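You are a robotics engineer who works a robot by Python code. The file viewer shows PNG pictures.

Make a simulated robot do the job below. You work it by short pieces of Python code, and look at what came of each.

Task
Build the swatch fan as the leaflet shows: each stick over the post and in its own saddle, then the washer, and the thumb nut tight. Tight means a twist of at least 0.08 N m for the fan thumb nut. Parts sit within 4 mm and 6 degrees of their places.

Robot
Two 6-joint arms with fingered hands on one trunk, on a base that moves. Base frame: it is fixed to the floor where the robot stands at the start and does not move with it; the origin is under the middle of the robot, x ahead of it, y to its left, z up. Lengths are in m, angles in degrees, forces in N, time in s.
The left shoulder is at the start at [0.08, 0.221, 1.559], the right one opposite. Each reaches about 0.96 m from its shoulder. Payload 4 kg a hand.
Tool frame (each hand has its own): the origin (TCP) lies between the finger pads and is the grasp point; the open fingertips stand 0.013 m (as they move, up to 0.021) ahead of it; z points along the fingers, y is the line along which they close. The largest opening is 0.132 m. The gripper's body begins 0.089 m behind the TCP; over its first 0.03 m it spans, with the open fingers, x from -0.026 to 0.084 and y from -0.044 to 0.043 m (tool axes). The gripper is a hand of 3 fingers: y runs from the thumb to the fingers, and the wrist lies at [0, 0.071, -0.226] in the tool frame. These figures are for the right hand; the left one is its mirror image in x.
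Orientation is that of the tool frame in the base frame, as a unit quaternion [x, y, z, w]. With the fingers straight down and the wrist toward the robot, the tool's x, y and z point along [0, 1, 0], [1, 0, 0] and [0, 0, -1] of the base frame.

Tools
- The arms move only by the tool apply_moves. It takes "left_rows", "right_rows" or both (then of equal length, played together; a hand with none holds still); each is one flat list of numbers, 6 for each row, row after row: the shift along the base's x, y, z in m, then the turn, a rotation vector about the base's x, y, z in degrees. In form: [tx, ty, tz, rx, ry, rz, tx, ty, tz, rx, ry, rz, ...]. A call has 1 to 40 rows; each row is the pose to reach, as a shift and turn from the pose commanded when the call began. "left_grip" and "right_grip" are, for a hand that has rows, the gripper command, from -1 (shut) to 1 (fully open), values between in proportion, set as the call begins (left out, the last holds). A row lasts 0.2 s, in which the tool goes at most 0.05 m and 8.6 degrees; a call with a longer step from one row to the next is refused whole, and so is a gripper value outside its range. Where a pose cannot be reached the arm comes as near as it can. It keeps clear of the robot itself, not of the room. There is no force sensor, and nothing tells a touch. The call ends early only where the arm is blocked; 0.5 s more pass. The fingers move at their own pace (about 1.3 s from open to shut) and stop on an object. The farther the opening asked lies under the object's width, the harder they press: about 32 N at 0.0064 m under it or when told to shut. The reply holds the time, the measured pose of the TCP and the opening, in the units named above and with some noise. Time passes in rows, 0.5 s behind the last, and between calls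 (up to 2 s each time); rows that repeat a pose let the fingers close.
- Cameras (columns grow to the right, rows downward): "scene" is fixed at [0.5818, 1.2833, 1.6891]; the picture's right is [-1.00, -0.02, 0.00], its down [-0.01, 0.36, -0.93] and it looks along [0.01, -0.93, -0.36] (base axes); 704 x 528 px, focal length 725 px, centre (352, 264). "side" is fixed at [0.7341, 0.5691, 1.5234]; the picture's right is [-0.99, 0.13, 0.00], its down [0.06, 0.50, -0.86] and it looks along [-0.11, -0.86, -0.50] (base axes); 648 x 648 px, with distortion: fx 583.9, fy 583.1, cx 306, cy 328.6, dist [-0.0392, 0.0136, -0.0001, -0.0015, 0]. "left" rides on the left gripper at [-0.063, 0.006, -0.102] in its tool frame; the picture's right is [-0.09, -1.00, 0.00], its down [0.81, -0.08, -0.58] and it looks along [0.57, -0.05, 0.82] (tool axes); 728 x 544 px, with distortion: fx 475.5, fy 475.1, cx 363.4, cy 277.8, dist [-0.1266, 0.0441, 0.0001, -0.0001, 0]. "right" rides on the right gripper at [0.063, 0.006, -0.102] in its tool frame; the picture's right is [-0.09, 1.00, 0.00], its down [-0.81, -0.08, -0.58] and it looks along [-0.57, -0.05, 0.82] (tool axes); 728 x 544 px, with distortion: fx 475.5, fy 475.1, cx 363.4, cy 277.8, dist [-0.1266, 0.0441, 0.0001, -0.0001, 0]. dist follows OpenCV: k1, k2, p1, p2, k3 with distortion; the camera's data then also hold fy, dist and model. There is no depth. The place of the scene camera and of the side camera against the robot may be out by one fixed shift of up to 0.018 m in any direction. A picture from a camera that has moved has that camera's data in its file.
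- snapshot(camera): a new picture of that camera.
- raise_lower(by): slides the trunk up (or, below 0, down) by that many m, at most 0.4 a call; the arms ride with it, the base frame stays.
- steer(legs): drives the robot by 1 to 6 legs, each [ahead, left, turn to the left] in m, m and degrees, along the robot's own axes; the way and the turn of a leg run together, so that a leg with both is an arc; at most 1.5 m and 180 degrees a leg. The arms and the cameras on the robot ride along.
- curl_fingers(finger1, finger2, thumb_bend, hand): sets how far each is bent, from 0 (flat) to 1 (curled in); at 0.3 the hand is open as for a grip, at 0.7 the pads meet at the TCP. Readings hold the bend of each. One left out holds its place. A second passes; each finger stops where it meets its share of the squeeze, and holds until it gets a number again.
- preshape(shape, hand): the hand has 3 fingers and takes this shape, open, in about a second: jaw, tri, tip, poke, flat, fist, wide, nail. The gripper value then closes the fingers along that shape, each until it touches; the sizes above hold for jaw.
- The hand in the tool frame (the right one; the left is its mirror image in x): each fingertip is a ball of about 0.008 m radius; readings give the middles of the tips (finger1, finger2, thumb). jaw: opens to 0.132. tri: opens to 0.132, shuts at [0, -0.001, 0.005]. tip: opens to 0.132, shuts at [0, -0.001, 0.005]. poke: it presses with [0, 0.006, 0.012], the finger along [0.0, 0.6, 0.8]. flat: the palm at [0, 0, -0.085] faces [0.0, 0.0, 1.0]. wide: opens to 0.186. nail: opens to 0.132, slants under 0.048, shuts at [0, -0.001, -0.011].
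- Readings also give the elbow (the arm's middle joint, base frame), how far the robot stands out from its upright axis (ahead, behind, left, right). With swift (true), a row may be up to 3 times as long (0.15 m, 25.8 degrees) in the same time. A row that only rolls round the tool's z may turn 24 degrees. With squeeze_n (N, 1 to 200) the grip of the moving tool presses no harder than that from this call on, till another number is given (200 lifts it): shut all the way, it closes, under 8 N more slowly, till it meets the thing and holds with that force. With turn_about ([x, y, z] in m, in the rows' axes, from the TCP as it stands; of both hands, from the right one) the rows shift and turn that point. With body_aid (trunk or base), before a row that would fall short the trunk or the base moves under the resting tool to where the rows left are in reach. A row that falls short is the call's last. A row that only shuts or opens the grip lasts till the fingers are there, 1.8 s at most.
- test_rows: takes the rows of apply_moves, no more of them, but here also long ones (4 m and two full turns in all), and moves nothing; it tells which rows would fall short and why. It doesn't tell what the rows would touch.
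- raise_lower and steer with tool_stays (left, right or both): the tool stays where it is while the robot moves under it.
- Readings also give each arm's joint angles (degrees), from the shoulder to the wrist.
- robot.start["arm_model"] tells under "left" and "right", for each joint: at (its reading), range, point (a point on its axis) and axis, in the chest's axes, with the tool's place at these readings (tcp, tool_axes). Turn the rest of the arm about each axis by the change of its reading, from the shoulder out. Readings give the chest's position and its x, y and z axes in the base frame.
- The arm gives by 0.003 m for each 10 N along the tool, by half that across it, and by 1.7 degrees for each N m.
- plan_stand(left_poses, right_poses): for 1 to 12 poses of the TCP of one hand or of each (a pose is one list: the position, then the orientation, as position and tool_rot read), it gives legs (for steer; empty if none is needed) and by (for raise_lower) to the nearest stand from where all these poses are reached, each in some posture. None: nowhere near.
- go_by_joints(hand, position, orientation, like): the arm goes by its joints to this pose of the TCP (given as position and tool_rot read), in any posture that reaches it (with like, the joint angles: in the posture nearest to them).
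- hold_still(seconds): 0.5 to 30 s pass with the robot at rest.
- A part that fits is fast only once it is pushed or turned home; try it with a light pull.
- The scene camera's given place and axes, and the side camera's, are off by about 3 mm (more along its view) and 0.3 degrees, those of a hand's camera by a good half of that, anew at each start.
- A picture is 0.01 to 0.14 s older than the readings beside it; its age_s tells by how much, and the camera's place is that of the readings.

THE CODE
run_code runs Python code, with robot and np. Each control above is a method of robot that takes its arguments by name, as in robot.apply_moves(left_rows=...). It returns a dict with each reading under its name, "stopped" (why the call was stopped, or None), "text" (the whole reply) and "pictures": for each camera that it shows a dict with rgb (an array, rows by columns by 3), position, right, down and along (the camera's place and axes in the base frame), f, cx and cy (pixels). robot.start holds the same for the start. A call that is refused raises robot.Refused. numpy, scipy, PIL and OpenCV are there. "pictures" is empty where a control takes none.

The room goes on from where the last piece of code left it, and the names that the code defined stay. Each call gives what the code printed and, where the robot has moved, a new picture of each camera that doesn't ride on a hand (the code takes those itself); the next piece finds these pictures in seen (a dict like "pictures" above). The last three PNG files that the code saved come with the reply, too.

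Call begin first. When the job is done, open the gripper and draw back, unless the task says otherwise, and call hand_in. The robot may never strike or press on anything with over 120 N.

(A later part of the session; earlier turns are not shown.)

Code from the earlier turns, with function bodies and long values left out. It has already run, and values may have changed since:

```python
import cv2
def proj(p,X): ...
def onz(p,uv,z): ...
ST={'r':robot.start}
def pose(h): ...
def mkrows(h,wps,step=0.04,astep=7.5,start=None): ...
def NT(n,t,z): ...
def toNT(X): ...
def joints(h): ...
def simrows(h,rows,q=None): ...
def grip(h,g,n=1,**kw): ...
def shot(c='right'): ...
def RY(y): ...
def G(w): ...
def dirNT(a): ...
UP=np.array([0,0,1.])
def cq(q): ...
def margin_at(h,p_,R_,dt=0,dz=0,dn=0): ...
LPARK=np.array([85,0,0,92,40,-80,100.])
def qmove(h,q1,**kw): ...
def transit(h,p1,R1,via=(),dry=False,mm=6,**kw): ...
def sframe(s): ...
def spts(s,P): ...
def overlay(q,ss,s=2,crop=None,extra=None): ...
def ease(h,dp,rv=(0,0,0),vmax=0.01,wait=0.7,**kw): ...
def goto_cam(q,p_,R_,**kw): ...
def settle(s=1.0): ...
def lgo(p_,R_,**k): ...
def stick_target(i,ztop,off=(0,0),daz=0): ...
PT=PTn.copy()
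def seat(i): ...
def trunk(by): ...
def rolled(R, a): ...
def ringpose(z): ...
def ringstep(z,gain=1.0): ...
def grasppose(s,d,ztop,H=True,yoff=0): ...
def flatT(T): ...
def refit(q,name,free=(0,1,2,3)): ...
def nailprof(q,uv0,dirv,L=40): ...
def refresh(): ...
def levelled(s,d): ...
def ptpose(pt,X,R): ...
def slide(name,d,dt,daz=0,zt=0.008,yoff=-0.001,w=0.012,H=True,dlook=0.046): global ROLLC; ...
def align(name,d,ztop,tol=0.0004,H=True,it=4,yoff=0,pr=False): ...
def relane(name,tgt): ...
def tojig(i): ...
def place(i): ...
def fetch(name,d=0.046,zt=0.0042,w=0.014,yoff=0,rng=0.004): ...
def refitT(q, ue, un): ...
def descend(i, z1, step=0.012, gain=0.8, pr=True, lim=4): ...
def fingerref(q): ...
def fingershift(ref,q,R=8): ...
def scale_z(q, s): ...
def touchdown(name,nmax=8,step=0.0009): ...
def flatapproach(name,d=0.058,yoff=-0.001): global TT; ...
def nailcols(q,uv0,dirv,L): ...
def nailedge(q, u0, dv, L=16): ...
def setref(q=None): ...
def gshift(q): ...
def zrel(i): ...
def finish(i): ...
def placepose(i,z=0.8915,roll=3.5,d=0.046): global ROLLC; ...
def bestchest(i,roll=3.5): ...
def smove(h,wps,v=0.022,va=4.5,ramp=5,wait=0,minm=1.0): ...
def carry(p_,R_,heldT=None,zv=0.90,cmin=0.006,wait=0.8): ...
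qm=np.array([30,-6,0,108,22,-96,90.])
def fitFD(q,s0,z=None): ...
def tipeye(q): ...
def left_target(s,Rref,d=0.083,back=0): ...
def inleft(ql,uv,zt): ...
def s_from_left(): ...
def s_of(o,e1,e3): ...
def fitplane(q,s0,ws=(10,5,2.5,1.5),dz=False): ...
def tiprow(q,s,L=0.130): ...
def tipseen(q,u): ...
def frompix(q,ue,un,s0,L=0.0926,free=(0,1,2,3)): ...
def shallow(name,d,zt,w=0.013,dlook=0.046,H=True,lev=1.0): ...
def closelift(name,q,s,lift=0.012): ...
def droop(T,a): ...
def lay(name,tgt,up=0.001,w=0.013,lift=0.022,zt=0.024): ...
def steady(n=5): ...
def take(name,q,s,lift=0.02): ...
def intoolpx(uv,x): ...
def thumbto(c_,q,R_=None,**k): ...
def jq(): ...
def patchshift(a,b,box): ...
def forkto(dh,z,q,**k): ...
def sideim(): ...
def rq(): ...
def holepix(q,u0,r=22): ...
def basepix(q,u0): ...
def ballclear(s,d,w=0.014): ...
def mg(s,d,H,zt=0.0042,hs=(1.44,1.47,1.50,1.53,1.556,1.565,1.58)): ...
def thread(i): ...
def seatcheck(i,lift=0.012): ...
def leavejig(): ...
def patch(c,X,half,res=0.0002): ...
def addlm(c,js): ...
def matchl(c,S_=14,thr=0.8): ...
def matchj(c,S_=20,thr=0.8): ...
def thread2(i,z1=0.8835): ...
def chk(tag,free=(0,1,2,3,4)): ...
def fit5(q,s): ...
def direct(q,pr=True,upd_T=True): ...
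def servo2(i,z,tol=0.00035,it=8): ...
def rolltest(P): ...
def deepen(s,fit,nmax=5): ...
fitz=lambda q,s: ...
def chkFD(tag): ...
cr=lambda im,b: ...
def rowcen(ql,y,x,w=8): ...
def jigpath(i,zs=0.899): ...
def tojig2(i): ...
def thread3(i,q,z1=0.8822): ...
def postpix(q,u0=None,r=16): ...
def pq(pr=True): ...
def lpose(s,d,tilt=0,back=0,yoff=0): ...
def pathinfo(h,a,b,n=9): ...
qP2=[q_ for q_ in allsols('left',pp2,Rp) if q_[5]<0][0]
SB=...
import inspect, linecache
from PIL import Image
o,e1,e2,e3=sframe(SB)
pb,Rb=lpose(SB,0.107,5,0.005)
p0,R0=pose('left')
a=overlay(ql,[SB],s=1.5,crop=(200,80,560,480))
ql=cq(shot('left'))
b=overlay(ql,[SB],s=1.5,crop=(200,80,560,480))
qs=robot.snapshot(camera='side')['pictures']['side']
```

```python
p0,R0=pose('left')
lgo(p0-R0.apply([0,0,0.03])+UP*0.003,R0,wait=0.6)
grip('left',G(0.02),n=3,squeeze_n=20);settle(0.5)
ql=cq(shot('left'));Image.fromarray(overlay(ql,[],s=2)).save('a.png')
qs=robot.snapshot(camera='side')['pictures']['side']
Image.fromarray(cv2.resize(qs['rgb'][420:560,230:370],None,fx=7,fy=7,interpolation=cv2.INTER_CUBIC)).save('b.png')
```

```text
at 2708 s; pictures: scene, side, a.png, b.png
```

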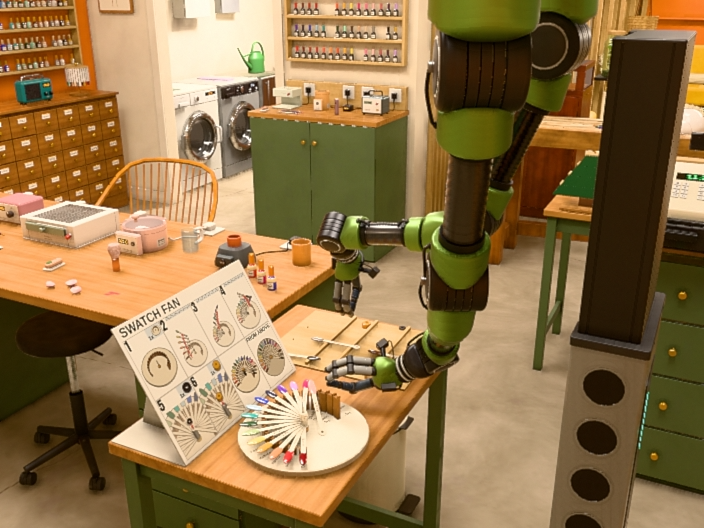

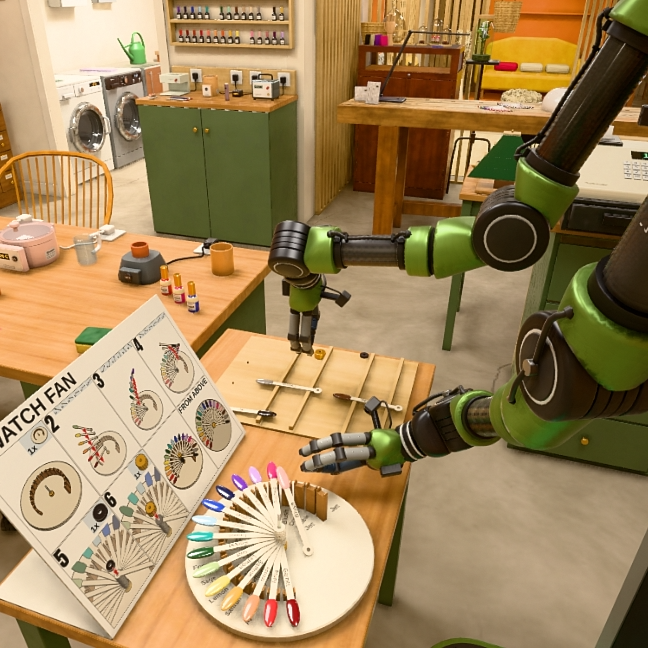

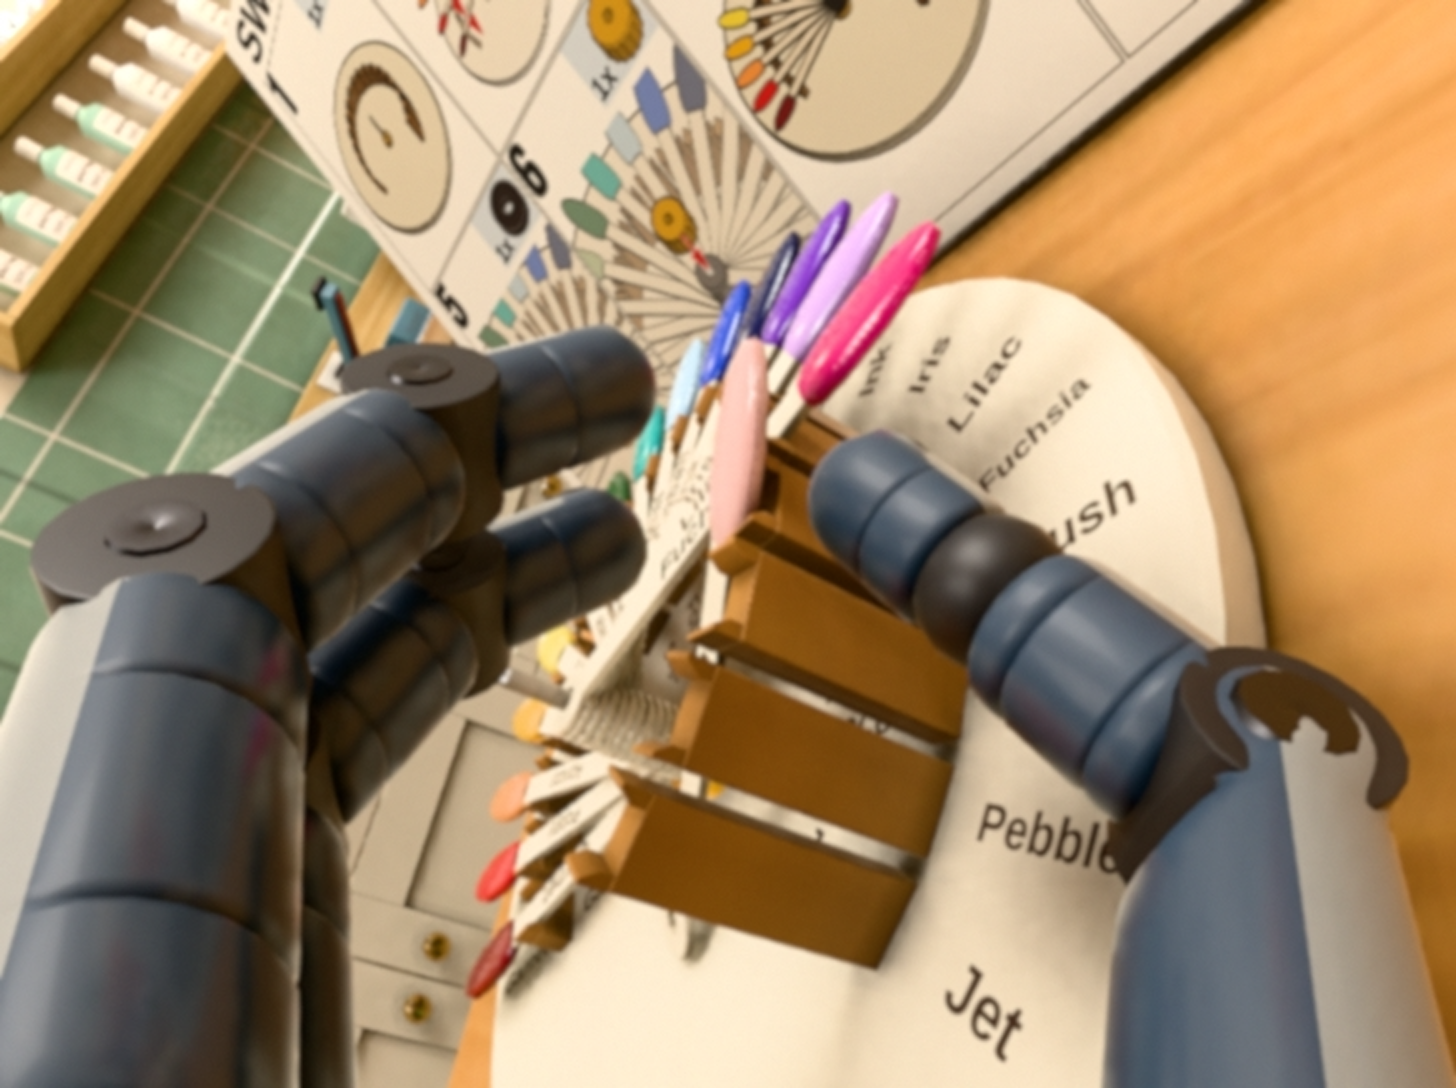

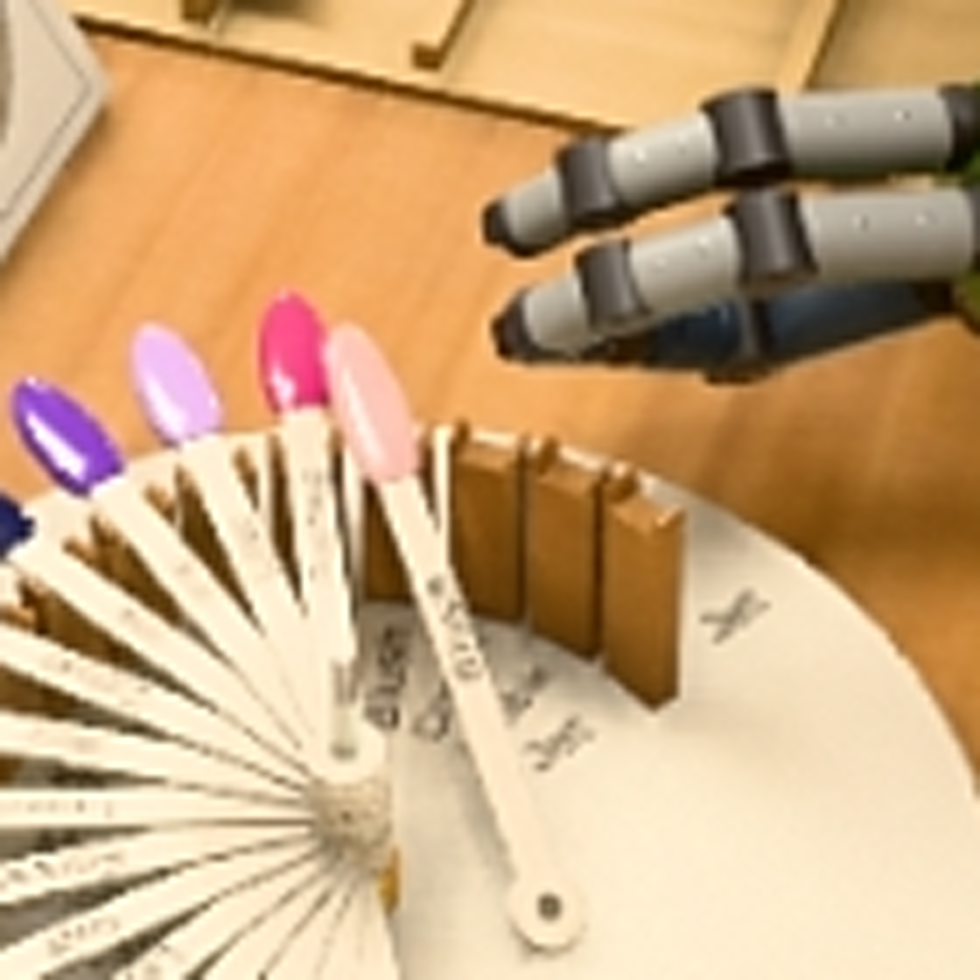

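```python
p0,R0=pose('left')
smove('left',[(p0-R0.apply([0,0,0.02])+UP*0.04,R0)],wait=0)
qmove('left',qP2);qmove('left',qm);qmove('left',LPARK);settle(0.3)
print(joints('left'))
for yaw in(-10,-24,-35):
    RF=rolled(RY(yaw),2)
    print(yaw,[round(float(margin_at('right',NT(n_,t_,z_)-RF.apply([0,0.074,0.005]),RF)[0])) for n_,t_,z_ in[(0.57,0.31,0.828),(0.597,0.297,0.828),(0.57,0.31,0.90)]],RF.apply([0,1,0])[2])
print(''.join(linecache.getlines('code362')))
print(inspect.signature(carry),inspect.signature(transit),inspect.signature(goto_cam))
```

```text
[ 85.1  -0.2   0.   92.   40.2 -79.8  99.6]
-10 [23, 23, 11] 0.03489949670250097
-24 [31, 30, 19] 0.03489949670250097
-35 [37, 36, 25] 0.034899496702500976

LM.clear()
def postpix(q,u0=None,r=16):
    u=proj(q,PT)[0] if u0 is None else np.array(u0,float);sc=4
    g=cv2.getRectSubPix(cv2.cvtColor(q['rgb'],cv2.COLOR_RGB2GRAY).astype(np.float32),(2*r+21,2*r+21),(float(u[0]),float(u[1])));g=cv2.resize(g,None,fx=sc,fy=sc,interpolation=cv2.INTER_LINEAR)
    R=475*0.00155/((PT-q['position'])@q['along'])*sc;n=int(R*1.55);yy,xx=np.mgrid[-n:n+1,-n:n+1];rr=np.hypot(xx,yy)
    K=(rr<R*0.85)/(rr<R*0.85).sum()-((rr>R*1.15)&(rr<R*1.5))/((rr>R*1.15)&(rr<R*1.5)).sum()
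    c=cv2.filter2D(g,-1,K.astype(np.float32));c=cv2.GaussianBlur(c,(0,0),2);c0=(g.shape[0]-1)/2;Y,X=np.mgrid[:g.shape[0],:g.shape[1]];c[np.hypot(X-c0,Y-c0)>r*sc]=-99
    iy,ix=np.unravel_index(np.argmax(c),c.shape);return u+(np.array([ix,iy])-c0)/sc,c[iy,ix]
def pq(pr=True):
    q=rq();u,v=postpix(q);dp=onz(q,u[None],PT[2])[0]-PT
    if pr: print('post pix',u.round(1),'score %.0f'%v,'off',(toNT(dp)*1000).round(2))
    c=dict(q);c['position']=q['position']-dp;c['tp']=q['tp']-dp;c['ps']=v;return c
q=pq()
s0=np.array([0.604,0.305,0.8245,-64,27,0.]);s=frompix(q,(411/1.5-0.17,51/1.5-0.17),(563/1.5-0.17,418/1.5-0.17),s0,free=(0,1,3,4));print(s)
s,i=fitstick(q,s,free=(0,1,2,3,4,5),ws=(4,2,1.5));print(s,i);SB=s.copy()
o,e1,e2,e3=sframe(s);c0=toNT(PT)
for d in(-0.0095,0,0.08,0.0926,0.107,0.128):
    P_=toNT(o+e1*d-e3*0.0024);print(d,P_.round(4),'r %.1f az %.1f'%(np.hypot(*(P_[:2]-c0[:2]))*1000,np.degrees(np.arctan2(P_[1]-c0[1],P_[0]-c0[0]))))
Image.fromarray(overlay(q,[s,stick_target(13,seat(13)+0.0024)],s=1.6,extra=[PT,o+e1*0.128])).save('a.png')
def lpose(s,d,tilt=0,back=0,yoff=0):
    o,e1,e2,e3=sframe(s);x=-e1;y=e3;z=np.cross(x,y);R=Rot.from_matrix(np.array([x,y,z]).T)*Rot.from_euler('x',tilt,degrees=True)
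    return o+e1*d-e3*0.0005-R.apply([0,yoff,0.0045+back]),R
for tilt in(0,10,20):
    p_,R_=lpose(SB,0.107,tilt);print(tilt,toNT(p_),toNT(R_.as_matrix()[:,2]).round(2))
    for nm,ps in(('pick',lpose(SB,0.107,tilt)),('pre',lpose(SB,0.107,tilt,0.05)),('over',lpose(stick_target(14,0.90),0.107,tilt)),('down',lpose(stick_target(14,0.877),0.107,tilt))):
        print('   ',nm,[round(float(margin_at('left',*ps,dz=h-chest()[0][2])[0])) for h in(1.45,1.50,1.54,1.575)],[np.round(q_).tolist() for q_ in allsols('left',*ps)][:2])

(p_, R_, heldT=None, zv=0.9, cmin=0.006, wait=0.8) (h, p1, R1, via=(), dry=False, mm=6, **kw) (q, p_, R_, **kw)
at 2720 s; pictures: scene, side
```

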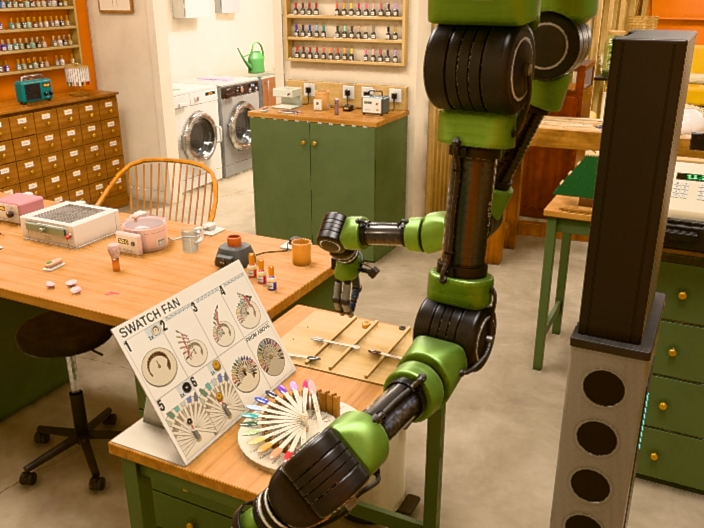

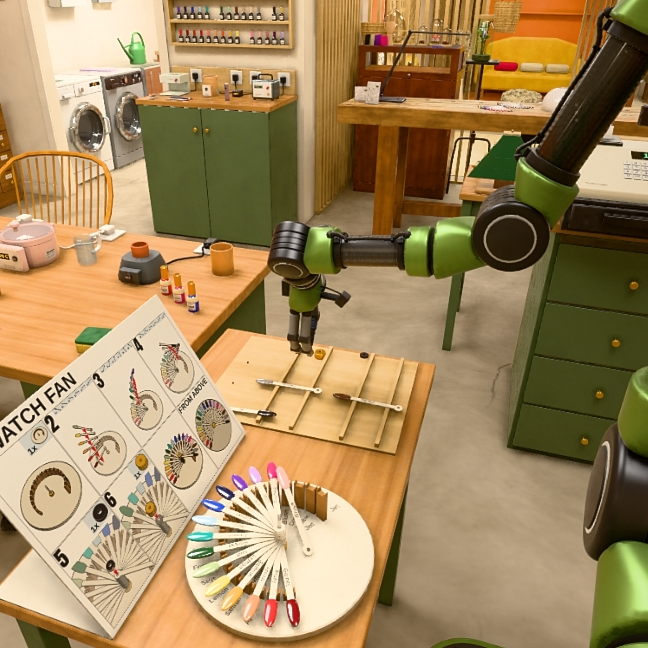

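```python
p0,R0=pose('right');RF=rolled(RY(-24),2);best=None
for n1 in(0.655,0.675,0.69):
  for z1 in(0.908,0.914):
    wps=[(NT(0.71,0.12,z1),RY(90)),(NT(n1+0.015,0.27,z1),RY(90)),(NT(n1+0.01,0.275,z1),RY(45)),(NT(n1-0.02,0.285,z1),RY(0)),(NT(0.56,0.315,0.905),RF)]
    m=simrows('right',mkrows('right',wps,0.02,4,start=(p0,R0)))[0];print(n1,z1,round(m,1))
    if best is None or m>best[0]: best=(m,wps)
assert best[0]>1
smove('right',best[1],v=0.03,va=6,minm=0.5,wait=0.8)
q=pq()
s0=np.array([0.583,0.303,0.8235,-50,23,0.])
Image.fromarray(overlay(q,[s0,stick_target(13,seat(13)+0.0024)],s=1.8,extra=[PT])).save('a.png')
```

```text
0.655 0.908 6.2
0.655 0.914 4.4
0.675 0.908 -99
0.675 0.914 -99
0.69 0.908 -973.4
0.69 0.914 -99
post pix [586.6 110.3] score 57 off [-2.17  0.91  0.  ]
at 2728 s; pictures: scene, side, a.png
```

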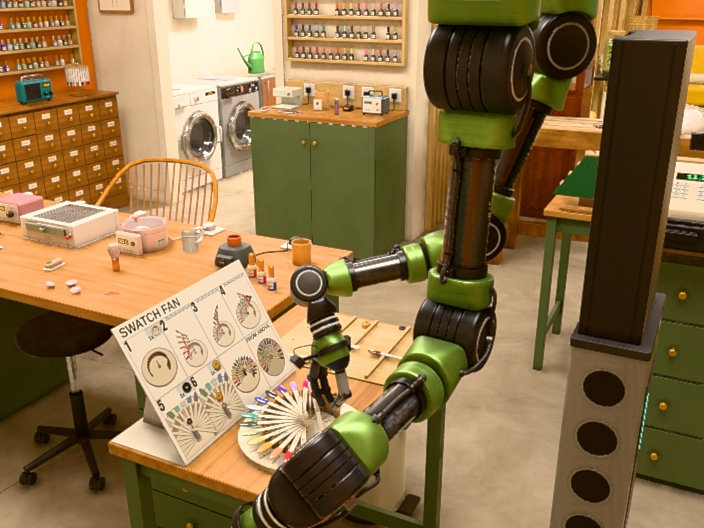

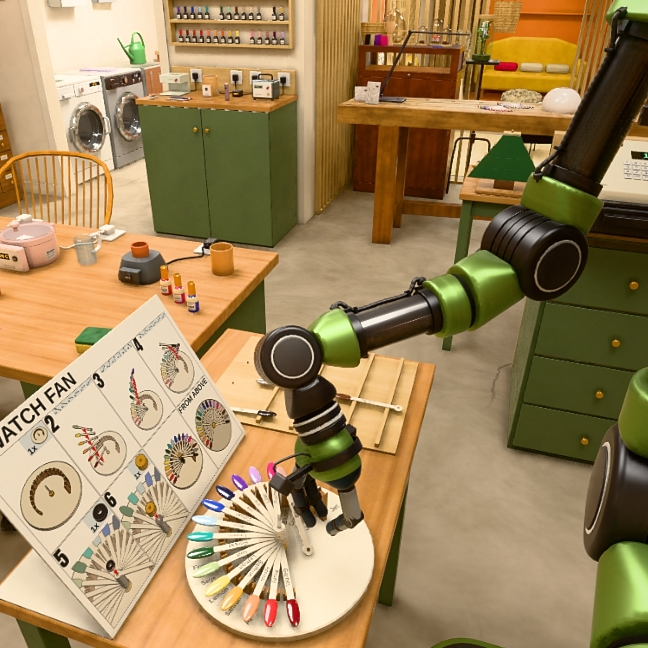

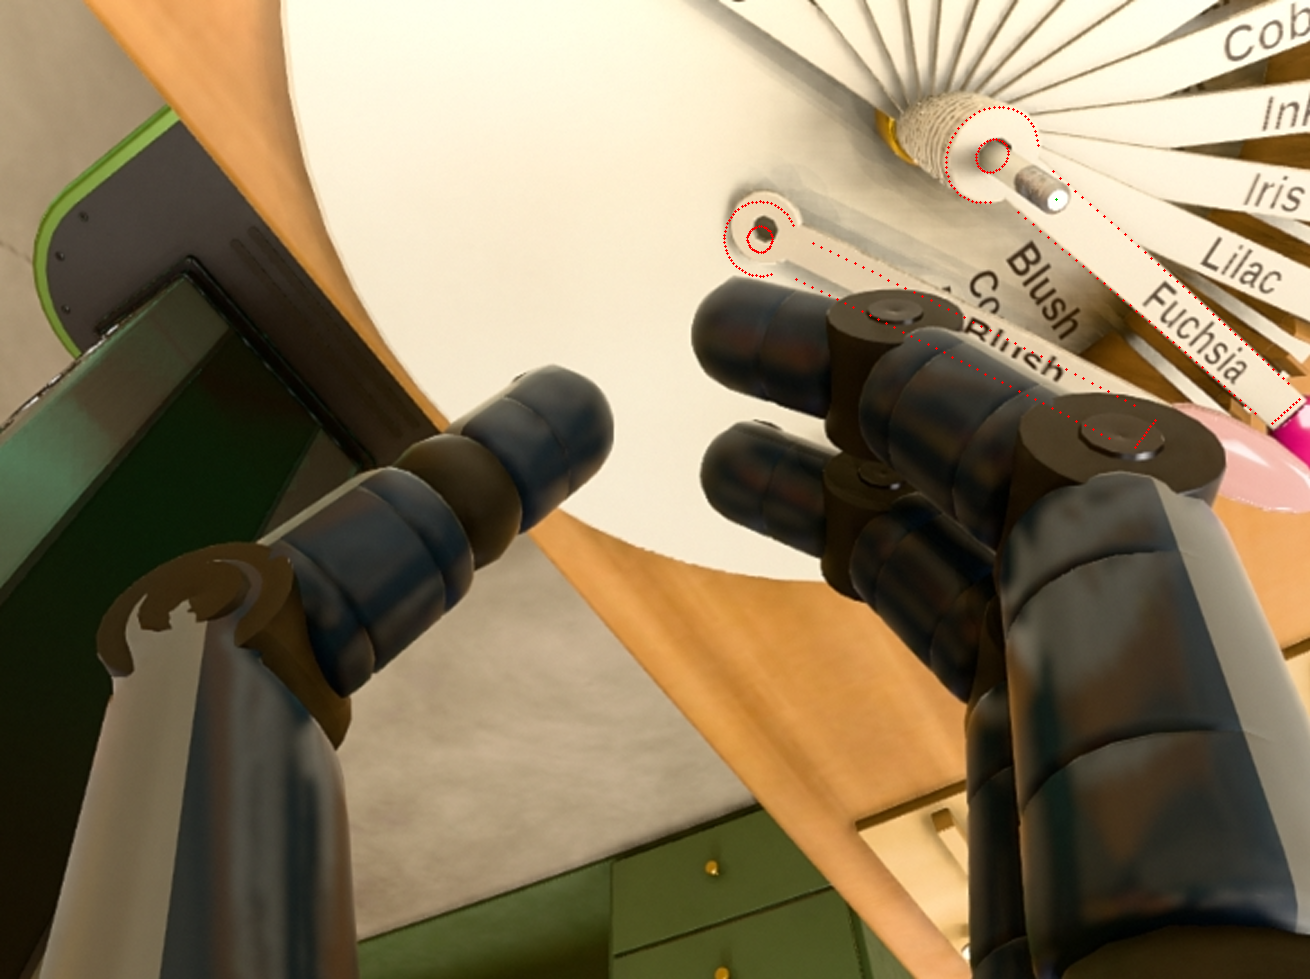

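```python
ease('right',-dirNT(-24)*0.05+UP*0.0,vmax=0.02,wait=0);grip('right',1.0,n=7,squeeze_n=20);settle(0.6)
T_=np.array(ST['r']['right_fingertips']);print(T_*1000)
q=rq();s=frompix(q,proj(q,spts(s0,np.array([[0,0]])))[0],proj(q,spts(s0,np.array([[0.0926,0]])))[0],s0,free=(0,1,3,4))
Image.fromarray(overlay(q,[s0,stick_target(13,seat(13)+0.0024)],s=1.8,extra=[PT])).save('a.png')
```

```text
[[ 12.4  74.4   4.5]
 [-11.8  74.2   5.3]
 [  0.3 -75.1   4.4]]
at 2734 s; pictures: scene, side, a.png
```

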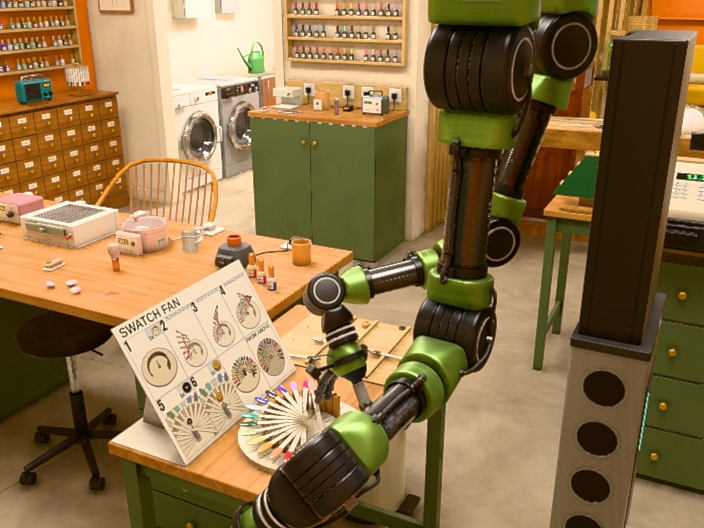

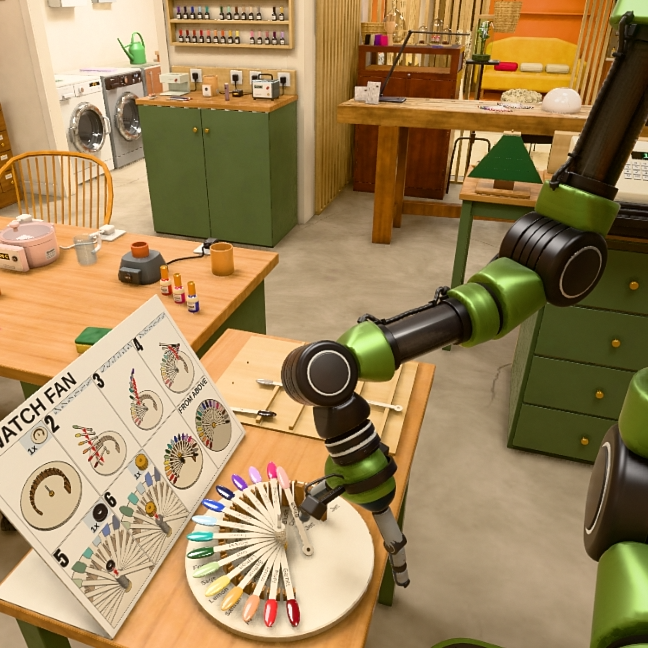

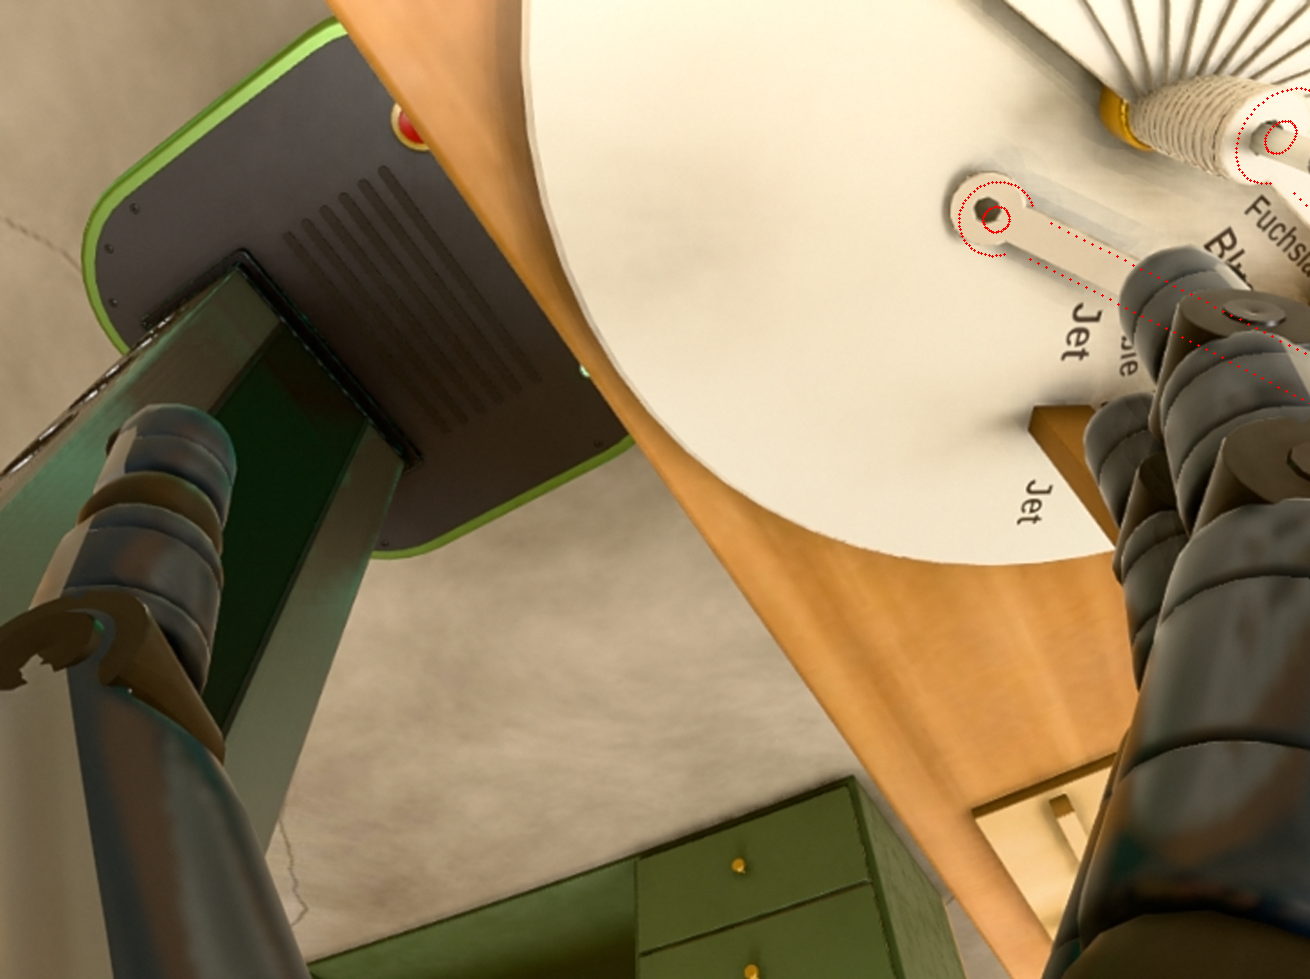

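```python
DQ=NT(-0.0022,0.0009,0)
def rq2():
    q=rq();q['position']=q['position']-DQ;q['tp']=q['tp']-DQ;return q
q=rq2();hb=onz(q,np.array([[988/1.8-0.22,210/1.8-0.22]]),0.8235)[0];print(toNT(hb),toNT(hb-PT)*1000)
tgt=PT+NT(-0.019,-0.0165,0);dv=(tgt-hb)*[1,1,0];Lp=np.linalg.norm(dv);ax=dv/Lp;print(Lp,np.degrees(np.arctan2(*toNT(ax)[1::-1])))
RF=RY(-27);FM=np.array([0.0003,0.0743,0.0049])
def forkto(dh,z,q,**k):
    c_=hb+ax*dh;c_[2]=z;goto_cam(q,c_-RF.apply(FM),RF,**k);q=rq2();e=q['tp']+q['TR']@FM-c_;print('dh %.3f err along/lat/z'%dh,np.round([e@ax*1000,e@np.cross(UP,ax)*1000,e[2]*1000],1));return q
q=forkto(-0.018,0.89,q,vmax=0.015);q=forkto(-0.018,0.85,q,vmax=0.015);q=forkto(-0.018,0.834,q)
s0[:2]=toNT(hb)[:2]
Image.fromarray(overlay(q,[s0],s=3,crop=(430,0,728,330))).save('a.png')
def sideim(): return cv2.resize(shot('side')['rgb'][450:590,230:370],None,fx=6,fy=6,interpolation=cv2.INTER_CUBIC)
Image.fromarray(sideim()).save('b.png')
```

```text
[0.5842 0.305  0.8235] [-41.358   -4.5953 -62.5827]
0.025329822609423167 -28.033438706467678
dh -0.018 err along/lat/z [ 1.1 -0.2 -0.7]
dh -0.018 err along/lat/z [ 0.9 -0.5 -0.1]
dh -0.018 err along/lat/z [-1.8 -0.1 -0. ]
at 2741 s; pictures: scene, side, a.png, b.png
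```

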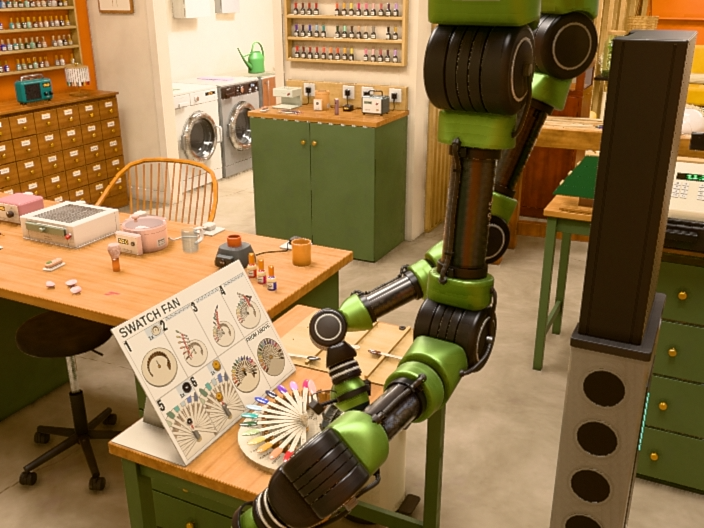

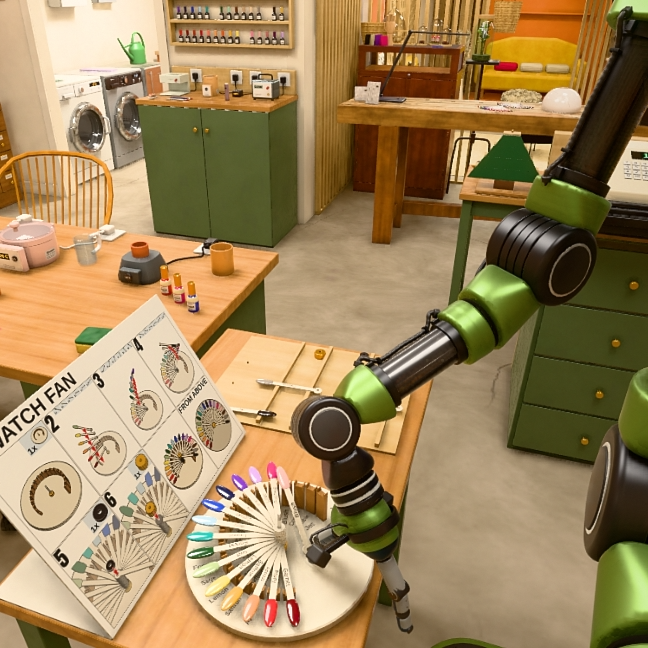

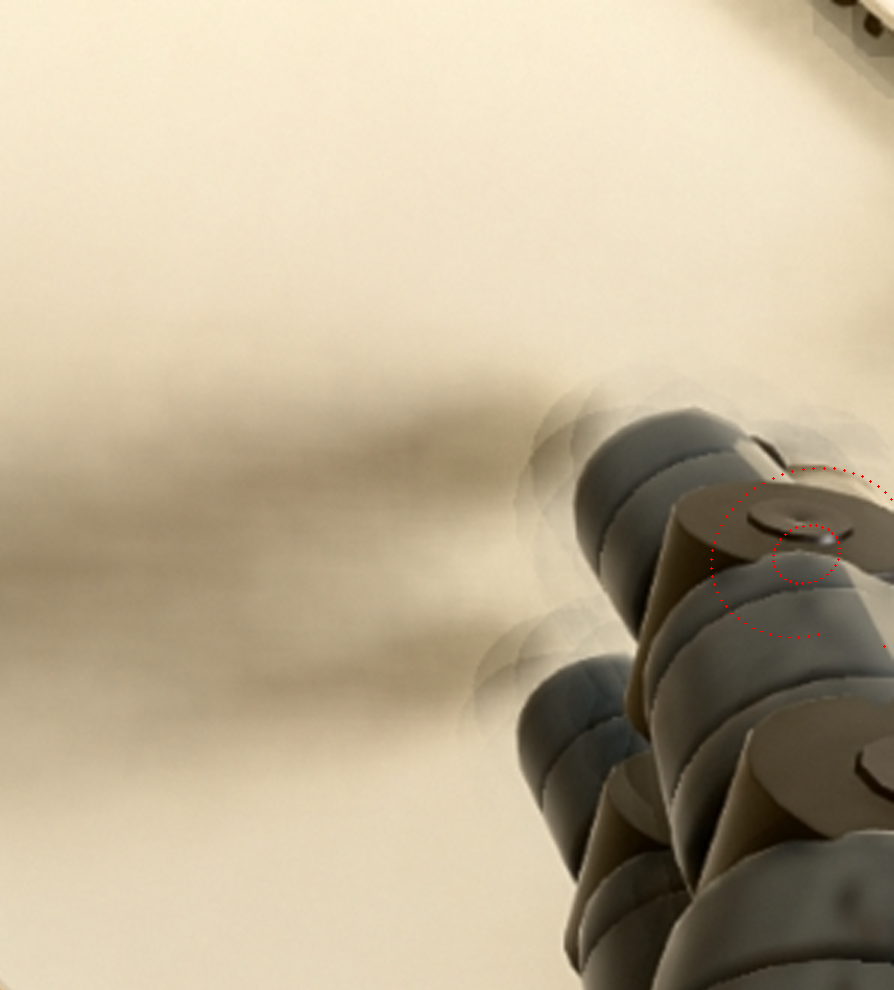

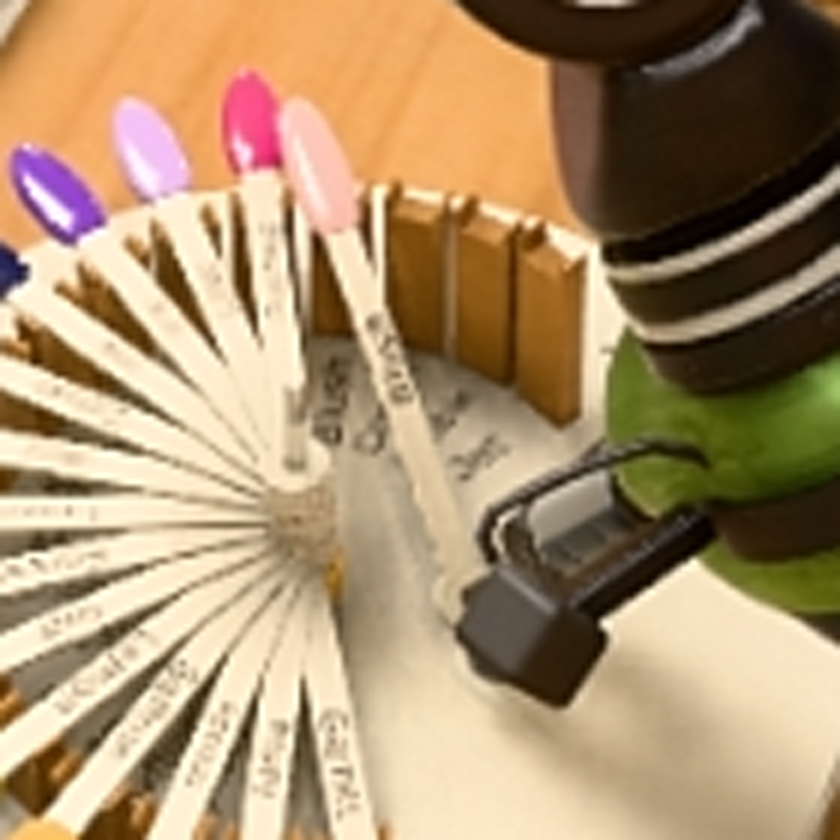

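```python
q=forkto(-0.017,0.8276,q);B=[]
ease('right',ax*0.014,vmax=0.003,wait=0.4);B.append(sideim());q=rq2();e=q['tp']+q['TR']@FM-hb;print(e@ax,e@np.cross(UP,ax),e[2]+hb[2])
ease('right',ax*0.009,vmax=0.002,wait=0.4);B.append(sideim());q=rq2();e=q['tp']+q['TR']@FM-hb;print(e@ax,e@np.cross(UP,ax),e[2]+hb[2])
Image.fromarray(np.hstack(B)).save('b.png')
```

```text
dh -0.017 err along/lat/z [ 0.4 -0.3 -0.5]
-0.0020943539379421486 0.000794339801074224 0.8259046081606555
0.0065221785026087845 0.0011769165296279802 0.8264733083984843
at 2748 s; pictures: scene, side, b.png
```

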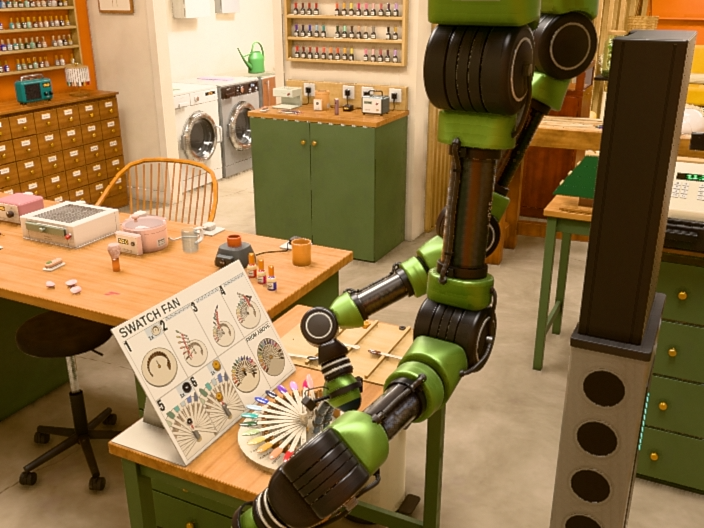

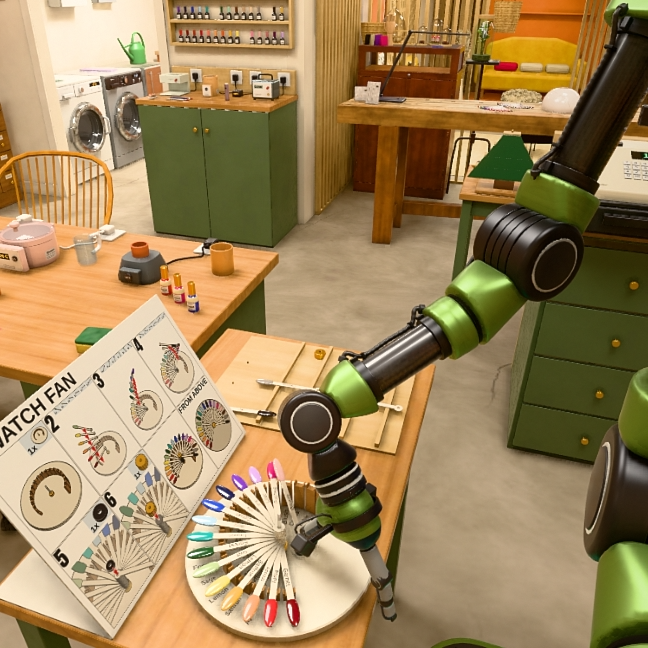

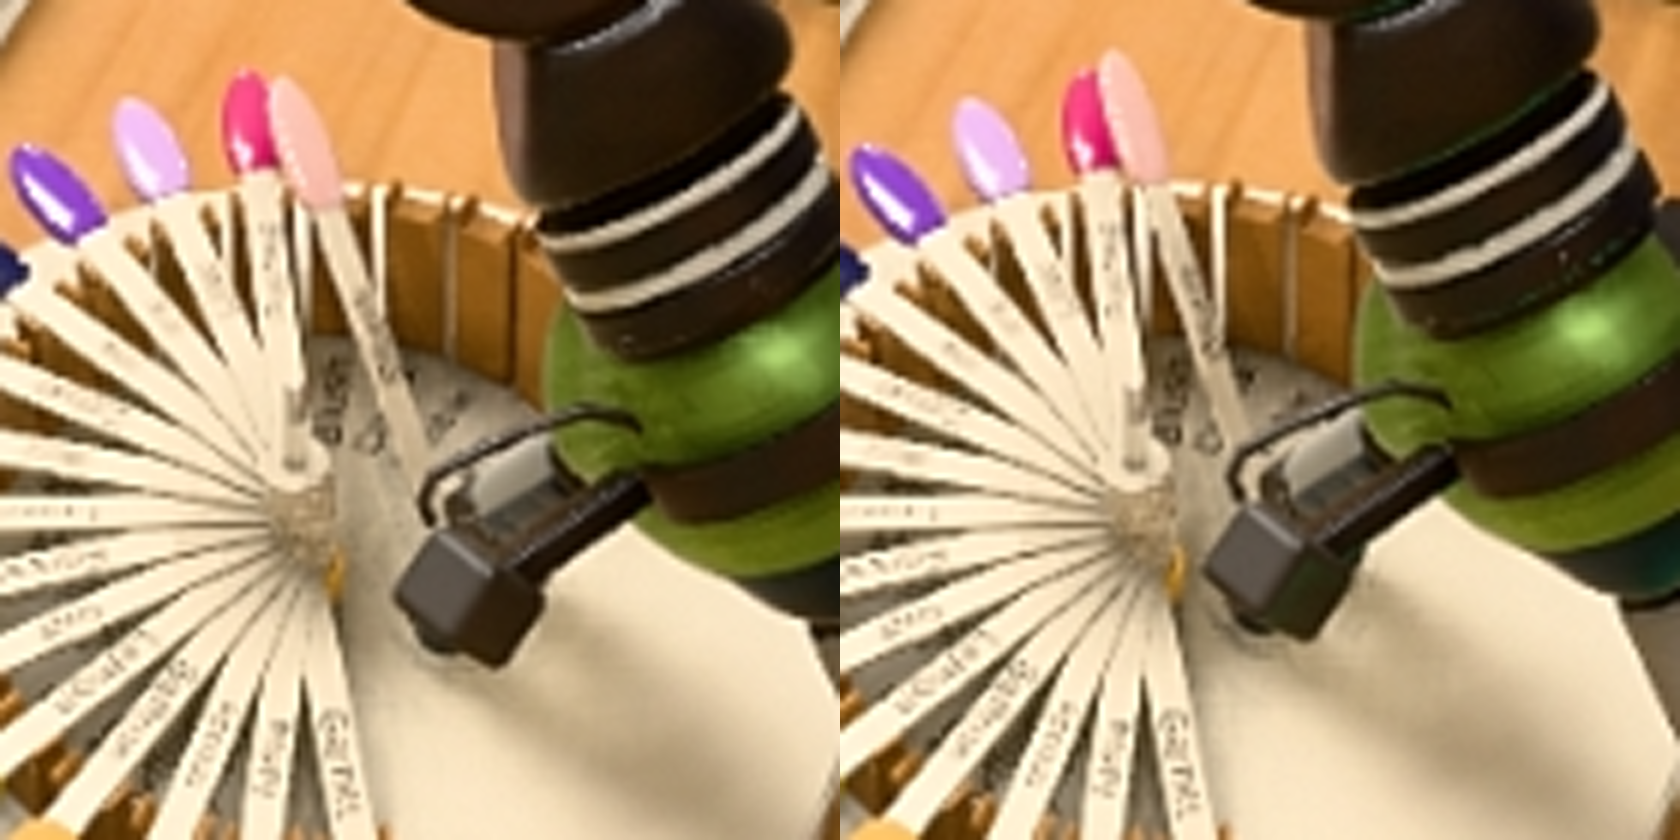

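```python
B=[]
ease('right',ax*0.009-np.cross(UP,ax)*0.0005+UP*0.0004,vmax=0.002,wait=0.4);B.append(sideim());q=rq2();e=q['tp']+q['TR']@FM-hb;print(e@ax,e@np.cross(UP,ax),e[2]+hb[2])
ease('right',-ax*0.012+UP*0.002,vmax=0.002,wait=0.4);B.append(sideim())
Image.fromarray(np.hstack(B)).save('b.png')
```

```text
0.016735114284937243 0.0013494424082327466 0.8275931306784138
at 2753 s; pictures: scene, side, b.png
```

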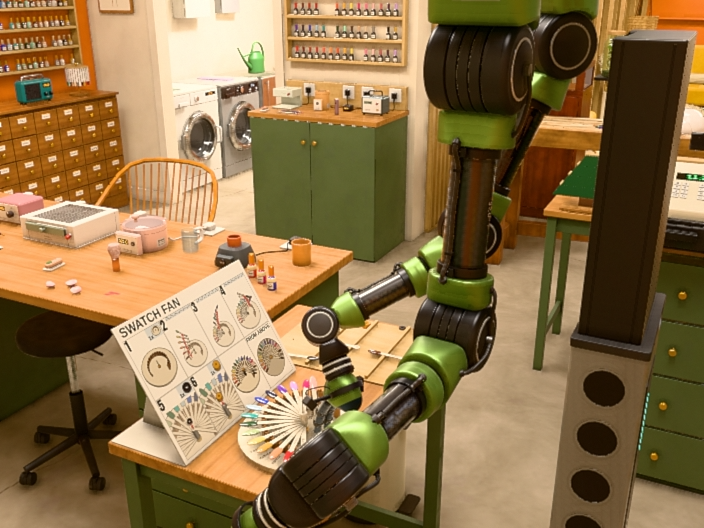

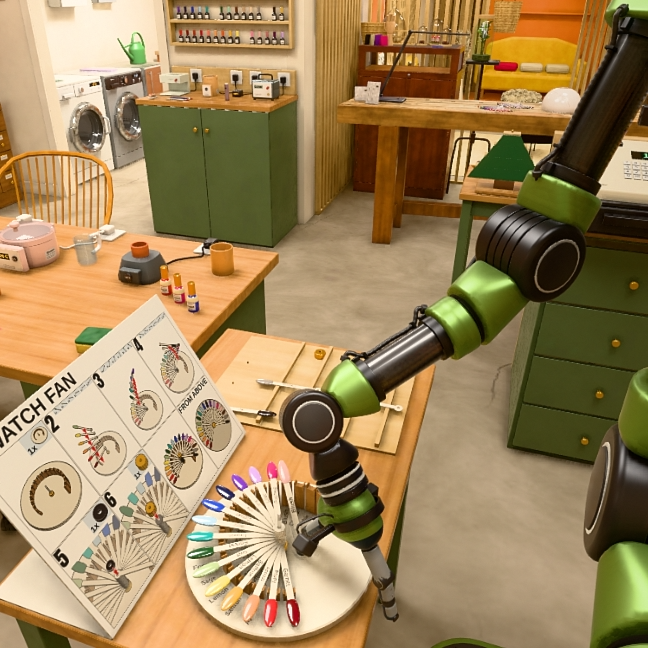

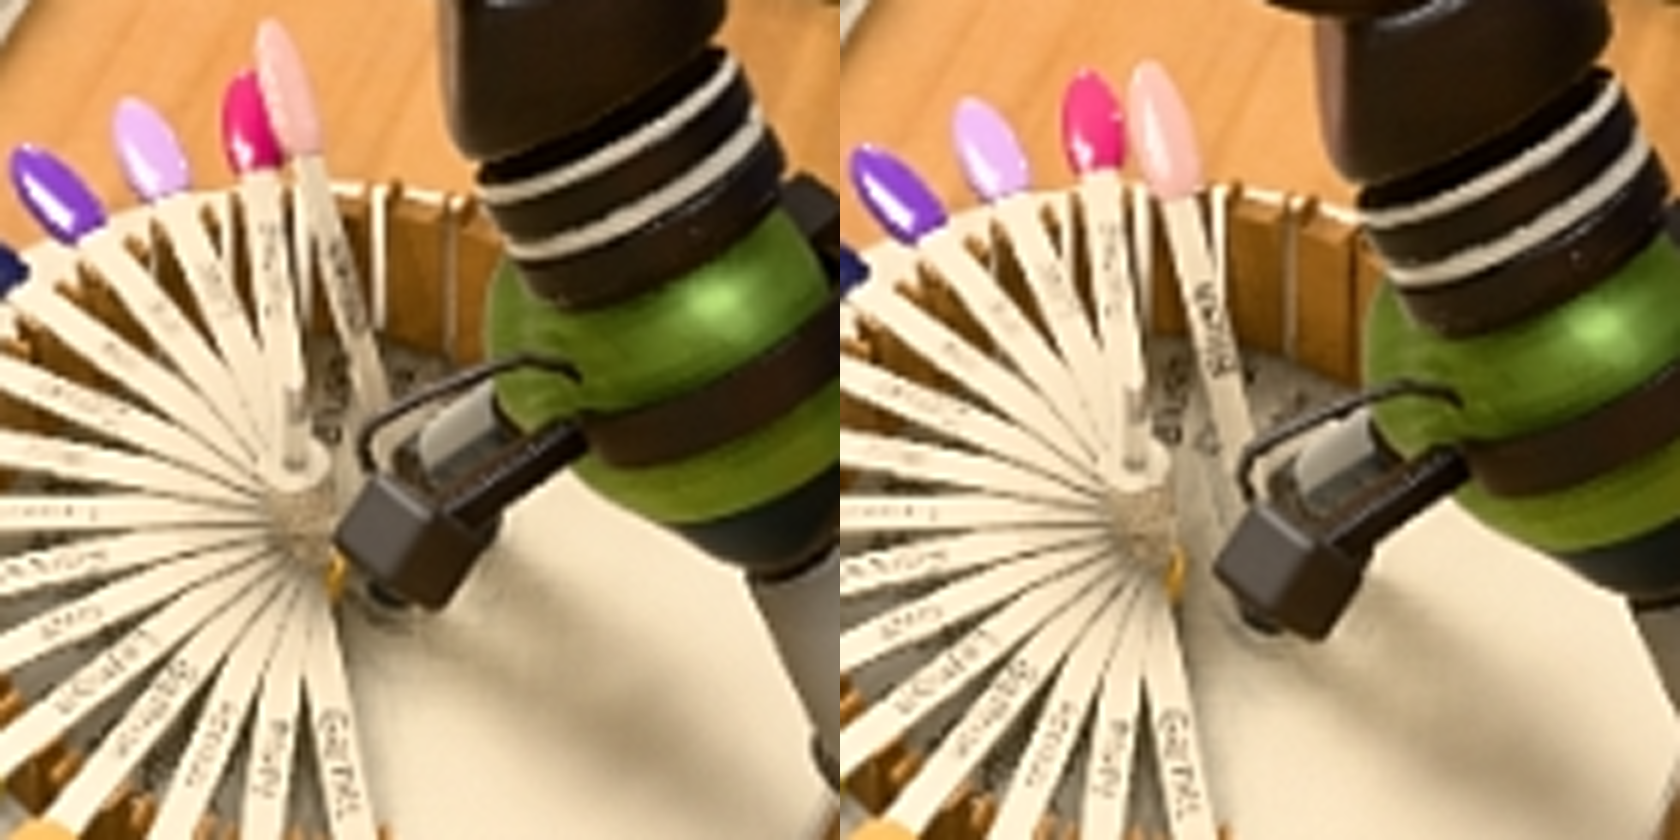

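```python
B=[]
ease('right',ax*0.0075-UP*0.002-np.cross(UP,ax)*0.0005,vmax=0.002,wait=0.4);B.append(sideim());q=rq2();e=q['tp']+q['TR']@FM-hb;print(e@ax,e@np.cross(UP,ax),e[2]+hb[2])
ease('right',-ax*0.008+UP*0.001,vmax=0.001,wait=0.2);ease('right',-ax*0.012+UP*0.004,vmax=0.004,wait=0.4);B.append(sideim())
Image.fromarray(np.hstack(B)).save('b.png')
ease('right',UP*0.075,vmax=0.02,wait=0.)
```

```text
0.010844441209549563 0.00032063550951115657 0.826131683206758
at 2763 s; pictures: scene, side, b.png
```

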